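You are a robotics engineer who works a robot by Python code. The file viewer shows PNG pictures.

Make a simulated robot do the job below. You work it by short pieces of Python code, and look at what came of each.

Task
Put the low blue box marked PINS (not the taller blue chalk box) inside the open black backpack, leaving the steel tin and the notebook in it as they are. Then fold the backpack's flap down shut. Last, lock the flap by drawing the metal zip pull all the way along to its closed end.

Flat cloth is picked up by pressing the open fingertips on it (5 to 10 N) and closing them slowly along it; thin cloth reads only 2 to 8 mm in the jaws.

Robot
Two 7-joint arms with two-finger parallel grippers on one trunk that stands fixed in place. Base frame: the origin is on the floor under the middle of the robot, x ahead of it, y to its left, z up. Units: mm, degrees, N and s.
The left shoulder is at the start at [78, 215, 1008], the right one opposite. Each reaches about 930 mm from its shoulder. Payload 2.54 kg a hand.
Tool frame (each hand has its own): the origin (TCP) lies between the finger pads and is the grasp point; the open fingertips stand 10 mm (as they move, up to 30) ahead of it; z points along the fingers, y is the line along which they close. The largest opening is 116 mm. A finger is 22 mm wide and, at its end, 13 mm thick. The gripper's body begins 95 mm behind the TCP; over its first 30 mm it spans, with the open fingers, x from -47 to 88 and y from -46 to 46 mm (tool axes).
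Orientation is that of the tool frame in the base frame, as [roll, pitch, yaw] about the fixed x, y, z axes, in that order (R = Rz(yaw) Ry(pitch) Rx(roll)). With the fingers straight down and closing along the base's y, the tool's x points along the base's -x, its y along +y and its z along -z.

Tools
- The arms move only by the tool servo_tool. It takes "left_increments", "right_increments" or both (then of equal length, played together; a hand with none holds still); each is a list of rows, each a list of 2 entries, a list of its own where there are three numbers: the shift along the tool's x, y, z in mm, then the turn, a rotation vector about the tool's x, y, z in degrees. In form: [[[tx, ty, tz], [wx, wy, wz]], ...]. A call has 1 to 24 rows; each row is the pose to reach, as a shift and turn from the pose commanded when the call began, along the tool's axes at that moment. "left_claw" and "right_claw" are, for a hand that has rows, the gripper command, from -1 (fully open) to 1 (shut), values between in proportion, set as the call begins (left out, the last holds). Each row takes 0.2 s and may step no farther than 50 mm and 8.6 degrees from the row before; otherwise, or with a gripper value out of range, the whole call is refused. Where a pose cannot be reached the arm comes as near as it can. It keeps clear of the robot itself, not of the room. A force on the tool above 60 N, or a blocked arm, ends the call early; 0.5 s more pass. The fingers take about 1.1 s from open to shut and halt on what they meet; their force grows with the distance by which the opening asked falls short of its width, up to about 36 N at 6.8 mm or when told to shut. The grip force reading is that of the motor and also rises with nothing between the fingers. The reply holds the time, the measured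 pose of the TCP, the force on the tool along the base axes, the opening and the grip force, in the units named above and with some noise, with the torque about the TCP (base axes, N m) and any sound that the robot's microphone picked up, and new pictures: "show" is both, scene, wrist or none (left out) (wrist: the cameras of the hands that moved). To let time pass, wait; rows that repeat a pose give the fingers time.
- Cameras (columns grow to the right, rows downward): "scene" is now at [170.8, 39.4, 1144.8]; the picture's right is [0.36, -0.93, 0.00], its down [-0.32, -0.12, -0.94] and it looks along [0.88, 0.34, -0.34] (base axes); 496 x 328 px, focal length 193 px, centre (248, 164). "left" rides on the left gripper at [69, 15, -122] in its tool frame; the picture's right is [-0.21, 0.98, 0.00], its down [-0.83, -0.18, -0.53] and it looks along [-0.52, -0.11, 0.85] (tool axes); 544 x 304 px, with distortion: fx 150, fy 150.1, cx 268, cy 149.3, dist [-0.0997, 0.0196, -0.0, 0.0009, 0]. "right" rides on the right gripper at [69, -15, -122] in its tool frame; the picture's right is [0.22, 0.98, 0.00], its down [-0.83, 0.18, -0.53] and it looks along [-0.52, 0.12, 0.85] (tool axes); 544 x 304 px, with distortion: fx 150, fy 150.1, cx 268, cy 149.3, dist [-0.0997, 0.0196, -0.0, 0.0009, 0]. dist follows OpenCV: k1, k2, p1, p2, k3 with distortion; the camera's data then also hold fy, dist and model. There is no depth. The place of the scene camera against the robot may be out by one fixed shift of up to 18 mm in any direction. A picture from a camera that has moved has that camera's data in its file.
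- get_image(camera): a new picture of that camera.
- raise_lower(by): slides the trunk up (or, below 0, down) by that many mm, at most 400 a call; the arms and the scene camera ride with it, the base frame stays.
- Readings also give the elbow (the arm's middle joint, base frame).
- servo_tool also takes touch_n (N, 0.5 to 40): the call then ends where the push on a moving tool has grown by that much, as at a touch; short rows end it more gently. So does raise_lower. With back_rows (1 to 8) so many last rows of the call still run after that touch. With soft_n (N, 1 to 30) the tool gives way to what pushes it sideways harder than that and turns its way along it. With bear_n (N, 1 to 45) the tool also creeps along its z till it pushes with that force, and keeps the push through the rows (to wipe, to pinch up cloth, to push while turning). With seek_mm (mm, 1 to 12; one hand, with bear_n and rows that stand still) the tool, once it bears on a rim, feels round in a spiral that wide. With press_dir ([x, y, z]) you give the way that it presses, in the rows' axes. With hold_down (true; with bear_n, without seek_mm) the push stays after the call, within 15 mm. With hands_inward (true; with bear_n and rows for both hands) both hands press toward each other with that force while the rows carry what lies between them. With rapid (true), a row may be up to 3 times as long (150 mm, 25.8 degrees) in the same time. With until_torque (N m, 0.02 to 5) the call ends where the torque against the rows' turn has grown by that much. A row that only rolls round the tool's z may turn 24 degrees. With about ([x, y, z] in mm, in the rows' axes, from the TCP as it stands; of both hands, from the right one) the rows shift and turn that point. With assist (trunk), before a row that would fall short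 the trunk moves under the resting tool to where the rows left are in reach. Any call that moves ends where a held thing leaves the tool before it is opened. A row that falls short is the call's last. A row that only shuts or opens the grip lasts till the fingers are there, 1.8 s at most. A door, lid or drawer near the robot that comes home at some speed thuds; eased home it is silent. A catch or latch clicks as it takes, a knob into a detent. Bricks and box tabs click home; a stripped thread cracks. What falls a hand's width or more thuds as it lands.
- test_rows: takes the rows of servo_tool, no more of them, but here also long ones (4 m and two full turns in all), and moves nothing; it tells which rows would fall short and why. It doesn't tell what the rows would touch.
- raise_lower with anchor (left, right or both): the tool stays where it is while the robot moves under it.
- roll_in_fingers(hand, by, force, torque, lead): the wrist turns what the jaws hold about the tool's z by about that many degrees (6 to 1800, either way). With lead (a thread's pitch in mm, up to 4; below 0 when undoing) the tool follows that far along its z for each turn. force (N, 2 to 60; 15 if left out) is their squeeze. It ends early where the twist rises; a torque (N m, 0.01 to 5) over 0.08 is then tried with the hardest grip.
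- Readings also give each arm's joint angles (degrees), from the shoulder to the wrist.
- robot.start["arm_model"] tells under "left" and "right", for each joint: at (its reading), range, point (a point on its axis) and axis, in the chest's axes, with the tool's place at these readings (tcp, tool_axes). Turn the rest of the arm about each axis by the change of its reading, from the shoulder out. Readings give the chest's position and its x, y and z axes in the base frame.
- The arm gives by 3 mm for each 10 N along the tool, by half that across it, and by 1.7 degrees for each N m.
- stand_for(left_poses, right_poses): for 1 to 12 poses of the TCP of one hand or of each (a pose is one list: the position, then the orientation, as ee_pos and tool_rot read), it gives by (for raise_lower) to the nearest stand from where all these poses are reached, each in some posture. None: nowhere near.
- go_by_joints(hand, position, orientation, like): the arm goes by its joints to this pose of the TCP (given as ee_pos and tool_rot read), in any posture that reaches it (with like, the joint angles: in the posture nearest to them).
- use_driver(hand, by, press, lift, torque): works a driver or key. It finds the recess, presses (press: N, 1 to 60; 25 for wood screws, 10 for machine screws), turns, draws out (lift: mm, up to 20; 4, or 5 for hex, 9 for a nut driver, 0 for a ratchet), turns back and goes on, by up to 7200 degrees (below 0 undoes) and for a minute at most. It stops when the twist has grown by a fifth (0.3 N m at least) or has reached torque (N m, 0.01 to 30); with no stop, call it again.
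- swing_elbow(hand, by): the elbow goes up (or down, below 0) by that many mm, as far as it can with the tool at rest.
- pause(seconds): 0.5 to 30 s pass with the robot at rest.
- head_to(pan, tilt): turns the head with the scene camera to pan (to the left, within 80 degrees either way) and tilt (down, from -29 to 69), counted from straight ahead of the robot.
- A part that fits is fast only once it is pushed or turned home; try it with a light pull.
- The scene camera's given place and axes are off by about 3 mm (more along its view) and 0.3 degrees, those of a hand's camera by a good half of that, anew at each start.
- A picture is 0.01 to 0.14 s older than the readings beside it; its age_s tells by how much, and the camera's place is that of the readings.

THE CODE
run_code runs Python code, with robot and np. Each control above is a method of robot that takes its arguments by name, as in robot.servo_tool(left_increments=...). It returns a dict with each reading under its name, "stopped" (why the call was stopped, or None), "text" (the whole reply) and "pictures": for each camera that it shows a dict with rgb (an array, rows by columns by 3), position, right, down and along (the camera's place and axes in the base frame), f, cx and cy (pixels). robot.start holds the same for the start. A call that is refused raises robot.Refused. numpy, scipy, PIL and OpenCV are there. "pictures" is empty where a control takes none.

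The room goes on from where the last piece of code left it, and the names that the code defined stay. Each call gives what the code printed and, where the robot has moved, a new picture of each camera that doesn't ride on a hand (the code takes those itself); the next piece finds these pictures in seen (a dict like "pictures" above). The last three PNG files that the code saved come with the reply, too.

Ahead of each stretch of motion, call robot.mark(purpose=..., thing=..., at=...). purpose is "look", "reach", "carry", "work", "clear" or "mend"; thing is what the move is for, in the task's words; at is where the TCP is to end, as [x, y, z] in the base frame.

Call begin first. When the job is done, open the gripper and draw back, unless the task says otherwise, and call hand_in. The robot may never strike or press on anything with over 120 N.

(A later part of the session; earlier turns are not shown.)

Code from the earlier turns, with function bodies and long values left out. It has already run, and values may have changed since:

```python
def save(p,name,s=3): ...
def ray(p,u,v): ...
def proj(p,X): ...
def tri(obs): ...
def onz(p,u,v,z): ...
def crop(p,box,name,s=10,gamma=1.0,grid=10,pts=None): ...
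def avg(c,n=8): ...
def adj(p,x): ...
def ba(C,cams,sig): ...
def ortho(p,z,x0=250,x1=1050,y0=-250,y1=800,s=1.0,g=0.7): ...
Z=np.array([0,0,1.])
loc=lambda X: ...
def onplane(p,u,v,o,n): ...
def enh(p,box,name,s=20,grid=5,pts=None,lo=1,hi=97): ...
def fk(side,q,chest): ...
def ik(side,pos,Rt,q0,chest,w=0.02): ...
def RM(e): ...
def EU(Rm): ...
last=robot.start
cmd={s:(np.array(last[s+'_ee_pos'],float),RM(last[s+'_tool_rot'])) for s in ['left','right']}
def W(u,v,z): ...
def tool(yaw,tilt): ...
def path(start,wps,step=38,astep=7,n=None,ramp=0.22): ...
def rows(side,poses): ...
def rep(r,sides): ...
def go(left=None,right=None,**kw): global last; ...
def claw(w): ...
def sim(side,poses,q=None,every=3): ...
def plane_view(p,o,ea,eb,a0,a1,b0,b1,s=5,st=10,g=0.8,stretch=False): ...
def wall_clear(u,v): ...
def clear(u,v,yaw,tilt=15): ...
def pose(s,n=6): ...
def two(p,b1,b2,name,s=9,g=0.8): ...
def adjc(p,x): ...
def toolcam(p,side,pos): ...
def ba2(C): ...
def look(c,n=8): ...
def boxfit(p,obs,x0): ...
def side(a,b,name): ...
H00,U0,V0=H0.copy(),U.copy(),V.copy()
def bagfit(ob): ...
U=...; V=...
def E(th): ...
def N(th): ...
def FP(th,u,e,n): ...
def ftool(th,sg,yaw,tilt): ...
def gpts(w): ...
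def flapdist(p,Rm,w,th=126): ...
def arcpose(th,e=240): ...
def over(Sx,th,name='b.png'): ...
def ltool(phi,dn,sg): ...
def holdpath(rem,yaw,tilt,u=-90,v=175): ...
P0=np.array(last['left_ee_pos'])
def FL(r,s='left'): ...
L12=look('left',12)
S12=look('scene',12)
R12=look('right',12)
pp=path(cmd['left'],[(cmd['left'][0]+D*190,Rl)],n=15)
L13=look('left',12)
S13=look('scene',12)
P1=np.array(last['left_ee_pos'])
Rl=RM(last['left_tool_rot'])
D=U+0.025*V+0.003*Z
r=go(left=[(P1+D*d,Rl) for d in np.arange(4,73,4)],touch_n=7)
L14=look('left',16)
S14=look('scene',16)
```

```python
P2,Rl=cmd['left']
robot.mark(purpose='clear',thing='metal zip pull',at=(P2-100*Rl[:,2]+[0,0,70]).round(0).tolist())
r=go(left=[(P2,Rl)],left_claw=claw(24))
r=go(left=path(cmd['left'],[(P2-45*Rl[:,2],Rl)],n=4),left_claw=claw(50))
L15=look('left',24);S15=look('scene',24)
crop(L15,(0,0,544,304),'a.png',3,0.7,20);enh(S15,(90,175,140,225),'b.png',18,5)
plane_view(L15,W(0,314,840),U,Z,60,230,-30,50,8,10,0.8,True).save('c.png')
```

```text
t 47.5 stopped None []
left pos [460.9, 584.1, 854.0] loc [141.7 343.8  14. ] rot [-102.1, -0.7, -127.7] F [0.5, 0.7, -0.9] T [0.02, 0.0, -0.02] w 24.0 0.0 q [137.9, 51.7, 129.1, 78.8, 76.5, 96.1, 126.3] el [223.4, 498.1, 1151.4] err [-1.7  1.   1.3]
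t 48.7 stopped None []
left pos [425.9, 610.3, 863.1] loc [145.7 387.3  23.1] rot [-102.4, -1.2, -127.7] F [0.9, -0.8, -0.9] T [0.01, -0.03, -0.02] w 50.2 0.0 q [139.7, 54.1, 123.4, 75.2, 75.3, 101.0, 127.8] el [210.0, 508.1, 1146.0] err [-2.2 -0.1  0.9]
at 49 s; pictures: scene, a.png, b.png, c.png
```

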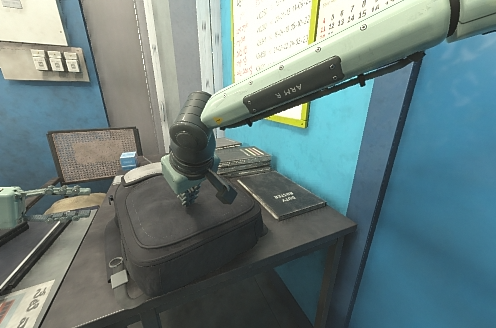

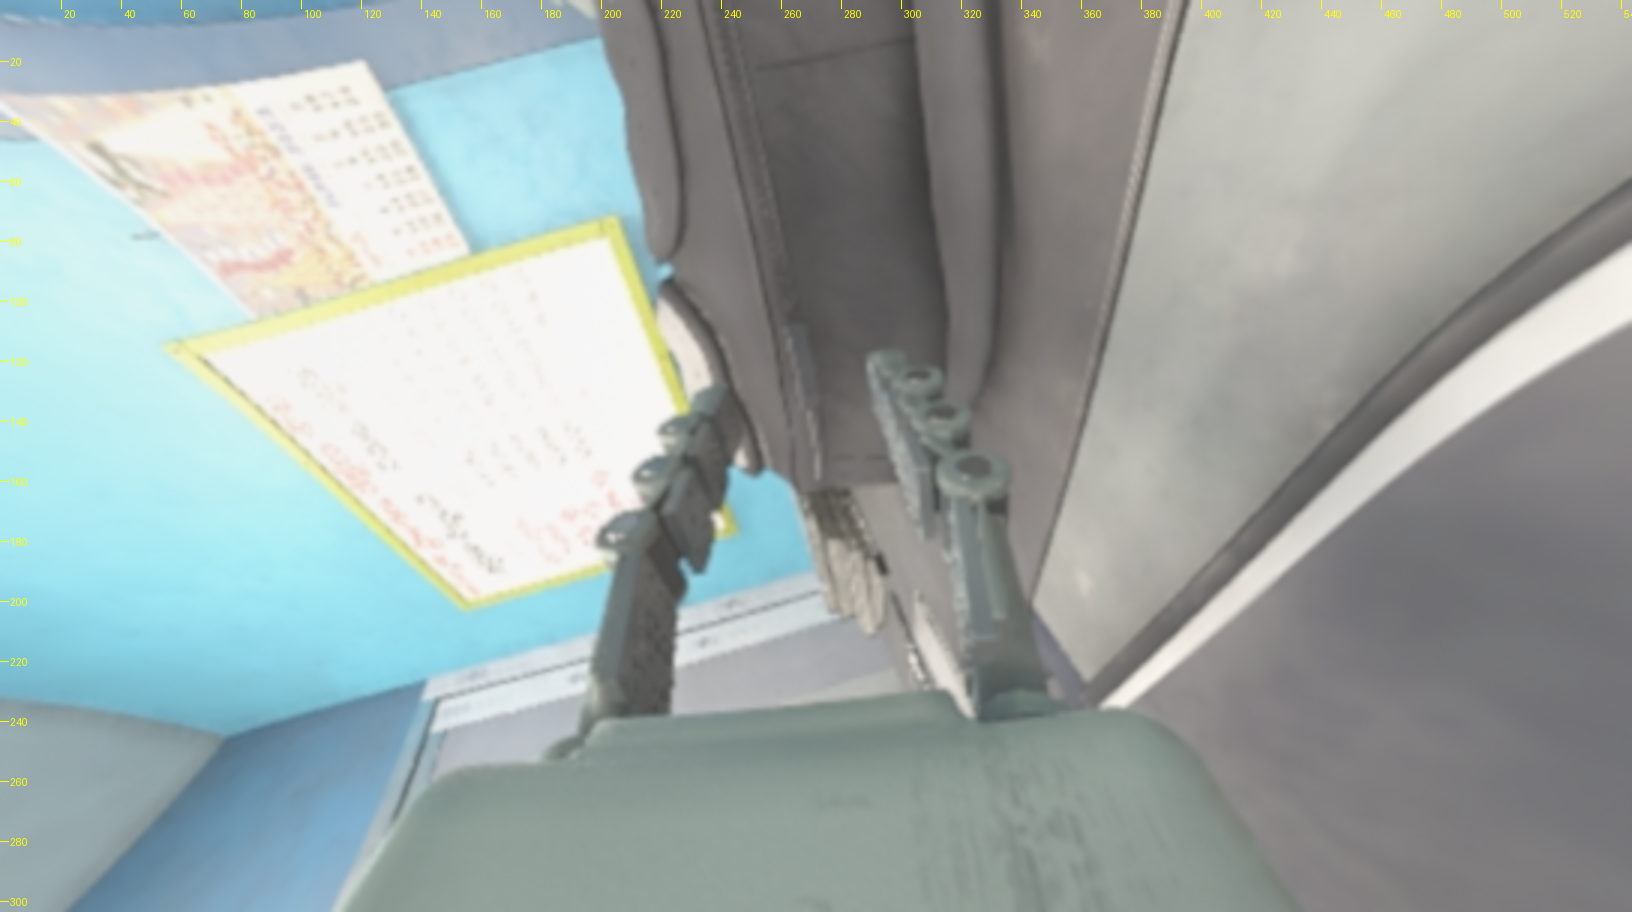

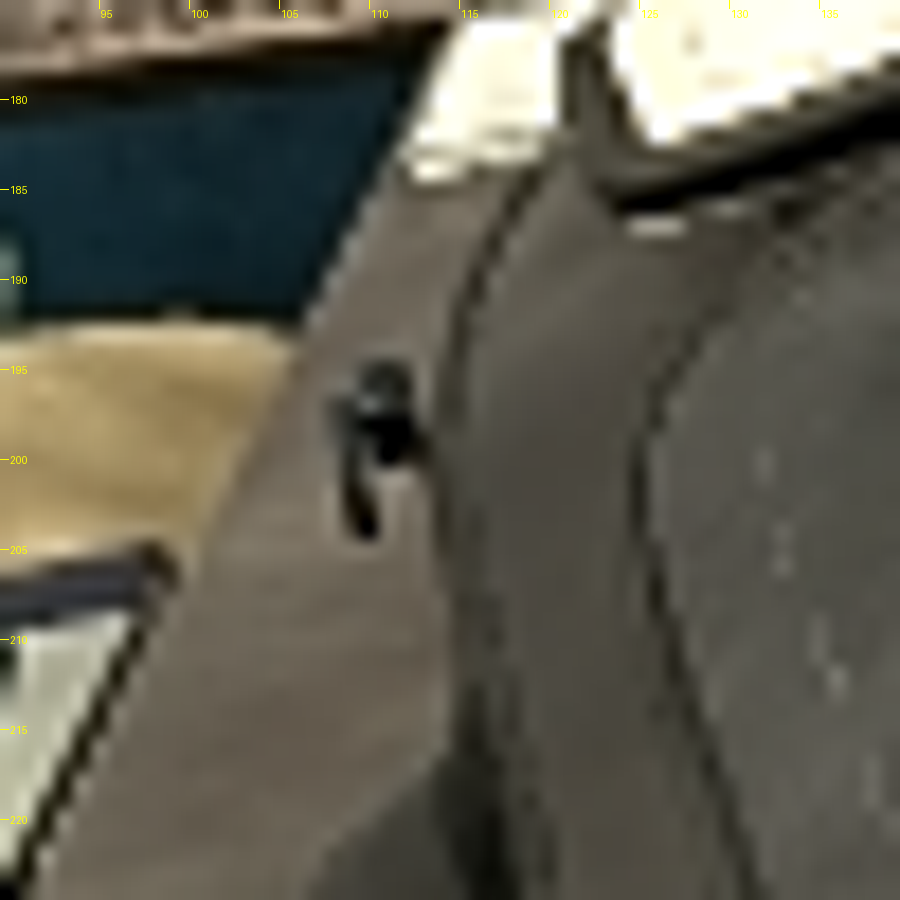

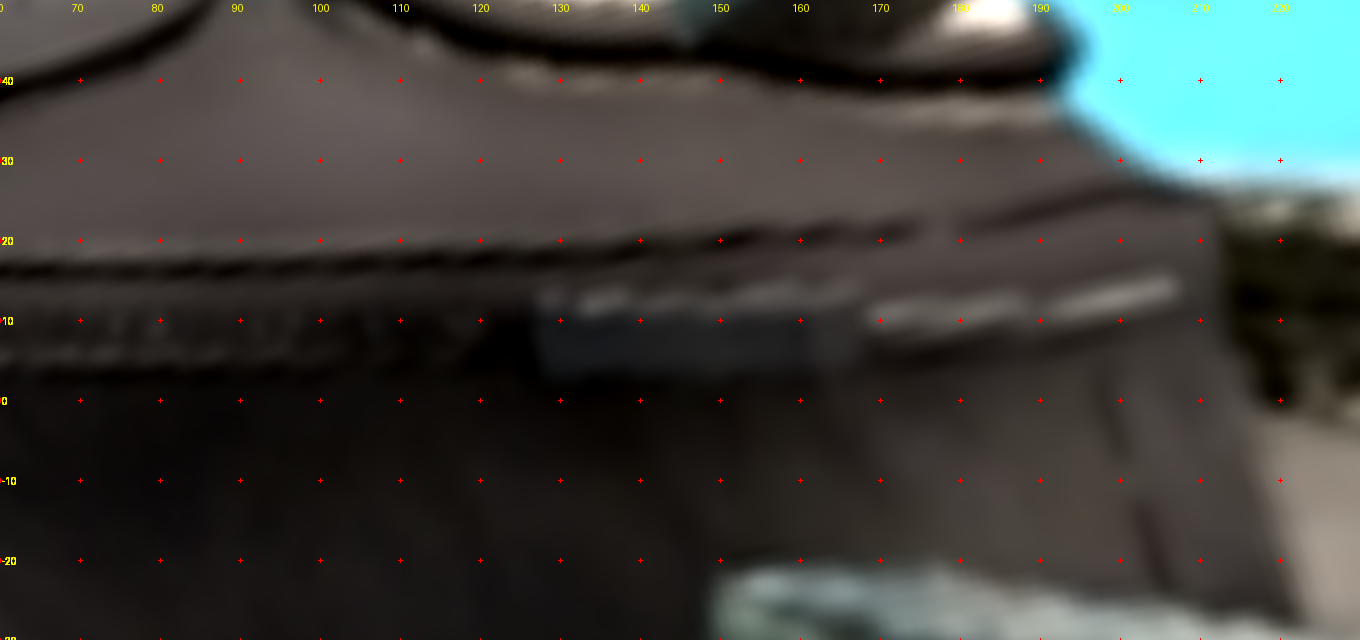

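```python
cmd['right']=(np.array(last['right_ee_pos']),RM(last['right_tool_rot']));Rh=cmd['right'][1]
pl=path(cmd['left'],[(cmd['left'][0]+20*V-30*U+[0,0,100],Rl)],n=7)
prr=path(cmd['right'],[(cmd['right'][0]+[-6,-10,45],Rh),(cmd['right'][0]+[-35,-75,115],Rh)],n=7)
t=robot.test_rows(left_increments=rows('left',pl),right_increments=rows('right',prr))['text'];print(t)
if 'every row' in t:
    robot.mark(purpose='clear',thing='black backpack',at=prr[-1][0].round(0).tolist())
    r=go(left=pl,right=prr,left_claw=-1,right_claw=-1)
    S16=look('scene',16);L16=look('left',12)
    crop(S16,(0,60,400,328),'a.png',4,0.7,20);crop(L16,(0,0,544,304),'b.png',3,0.7,20);enh(S16,(90,175,140,225),'c.png',14,5)
    print('bag centre shift',(W(52,152,846)-(H00+52*U0+152*V0)).round(0))
```

```text
every row is in reach
t 50.5 stopped None []
left pos [394.8, 596.3, 962.4] loc [117.4 406.5 122.4] rot [-102.6, -0.7, -127.8] F [-0.5, -1.0, 0.1] T [0.01, -0.01, -0.04] w 116.0 0.1 q [150.2, 42.4, 108.8, 83.9, 76.0, 108.7, 130.6] el [206.1, 467.2, 1218.6] err [-0.6  0.9  0.2]
right pos [448.8, 224.6, 1025.1] loc [-170.7  165.6  185.1] rot [-166.0, 35.7, -108.4] F [0.0, -0.3, 0.6] T [0.04, 0.0, 0.02] w 116.2 0.1 q [136.4, 4.2, -99.5, 99.8, -73.7, 51.7, -147.3] el [319.7, -220.7, 1257.0] err [ 1.4  0.4 -7.5]
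bag centre shift [  3. -12.   6.]
at 50 s; pictures: scene, a.png, b.png, c.png
```

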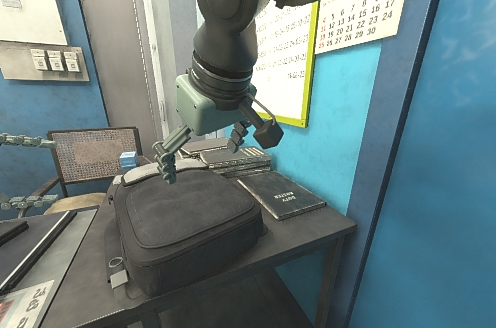

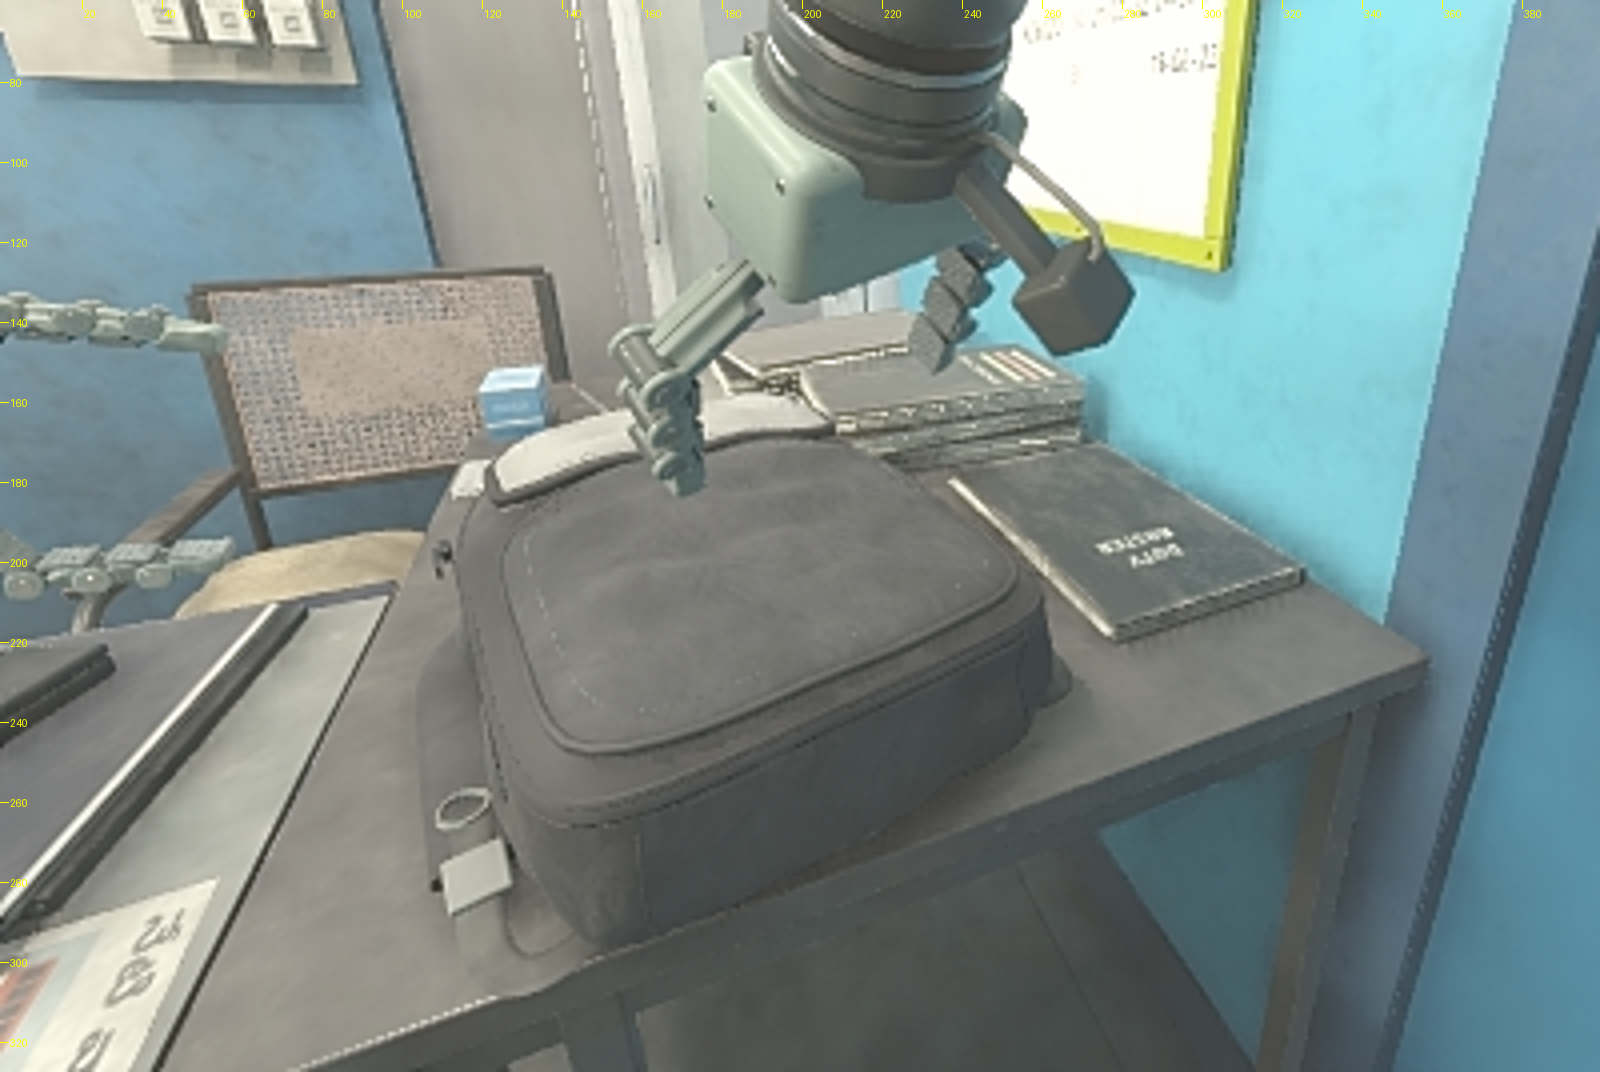

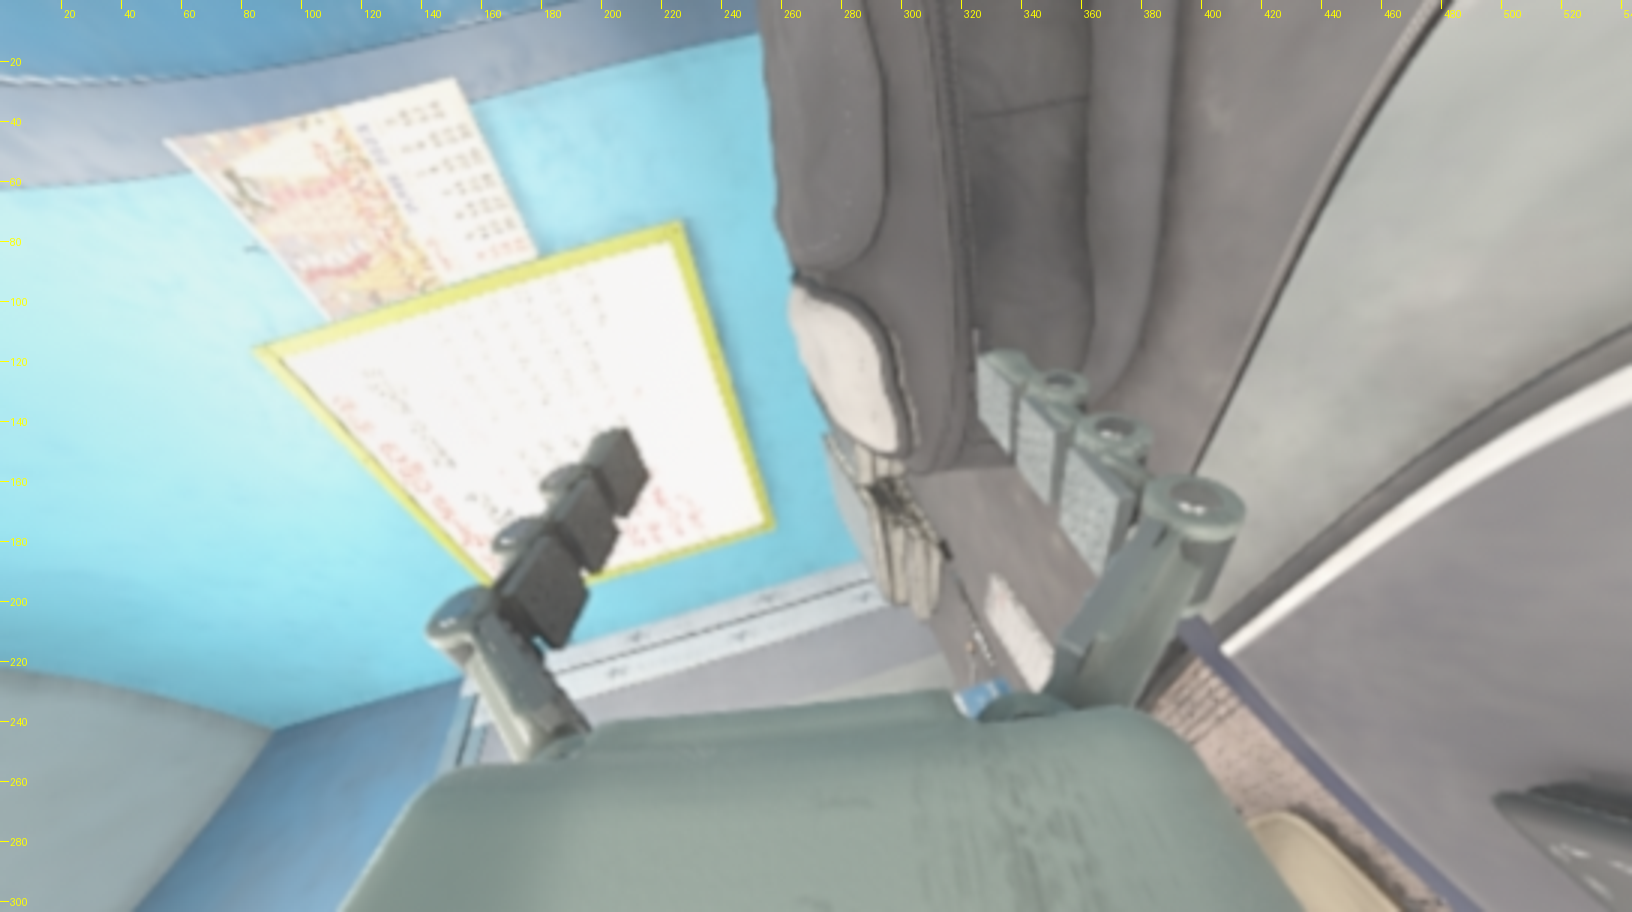

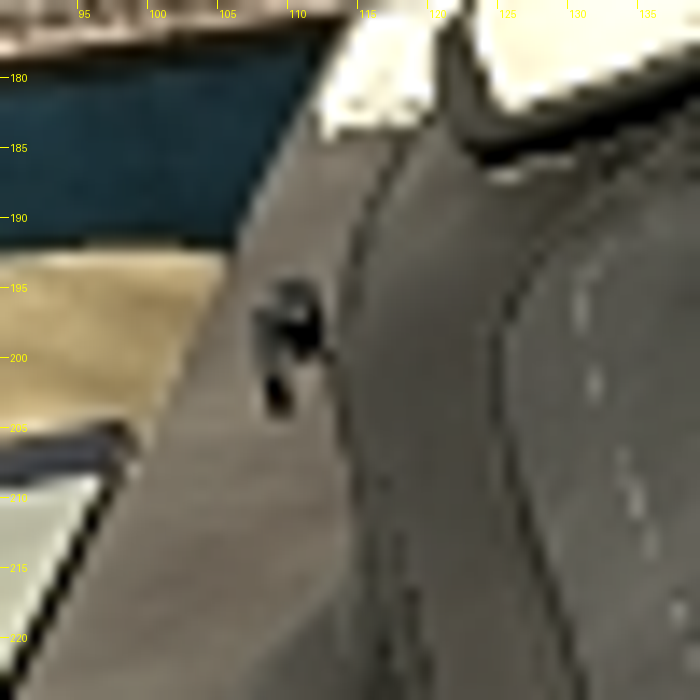

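Request:
hand_in()

```text
Handed in.
```

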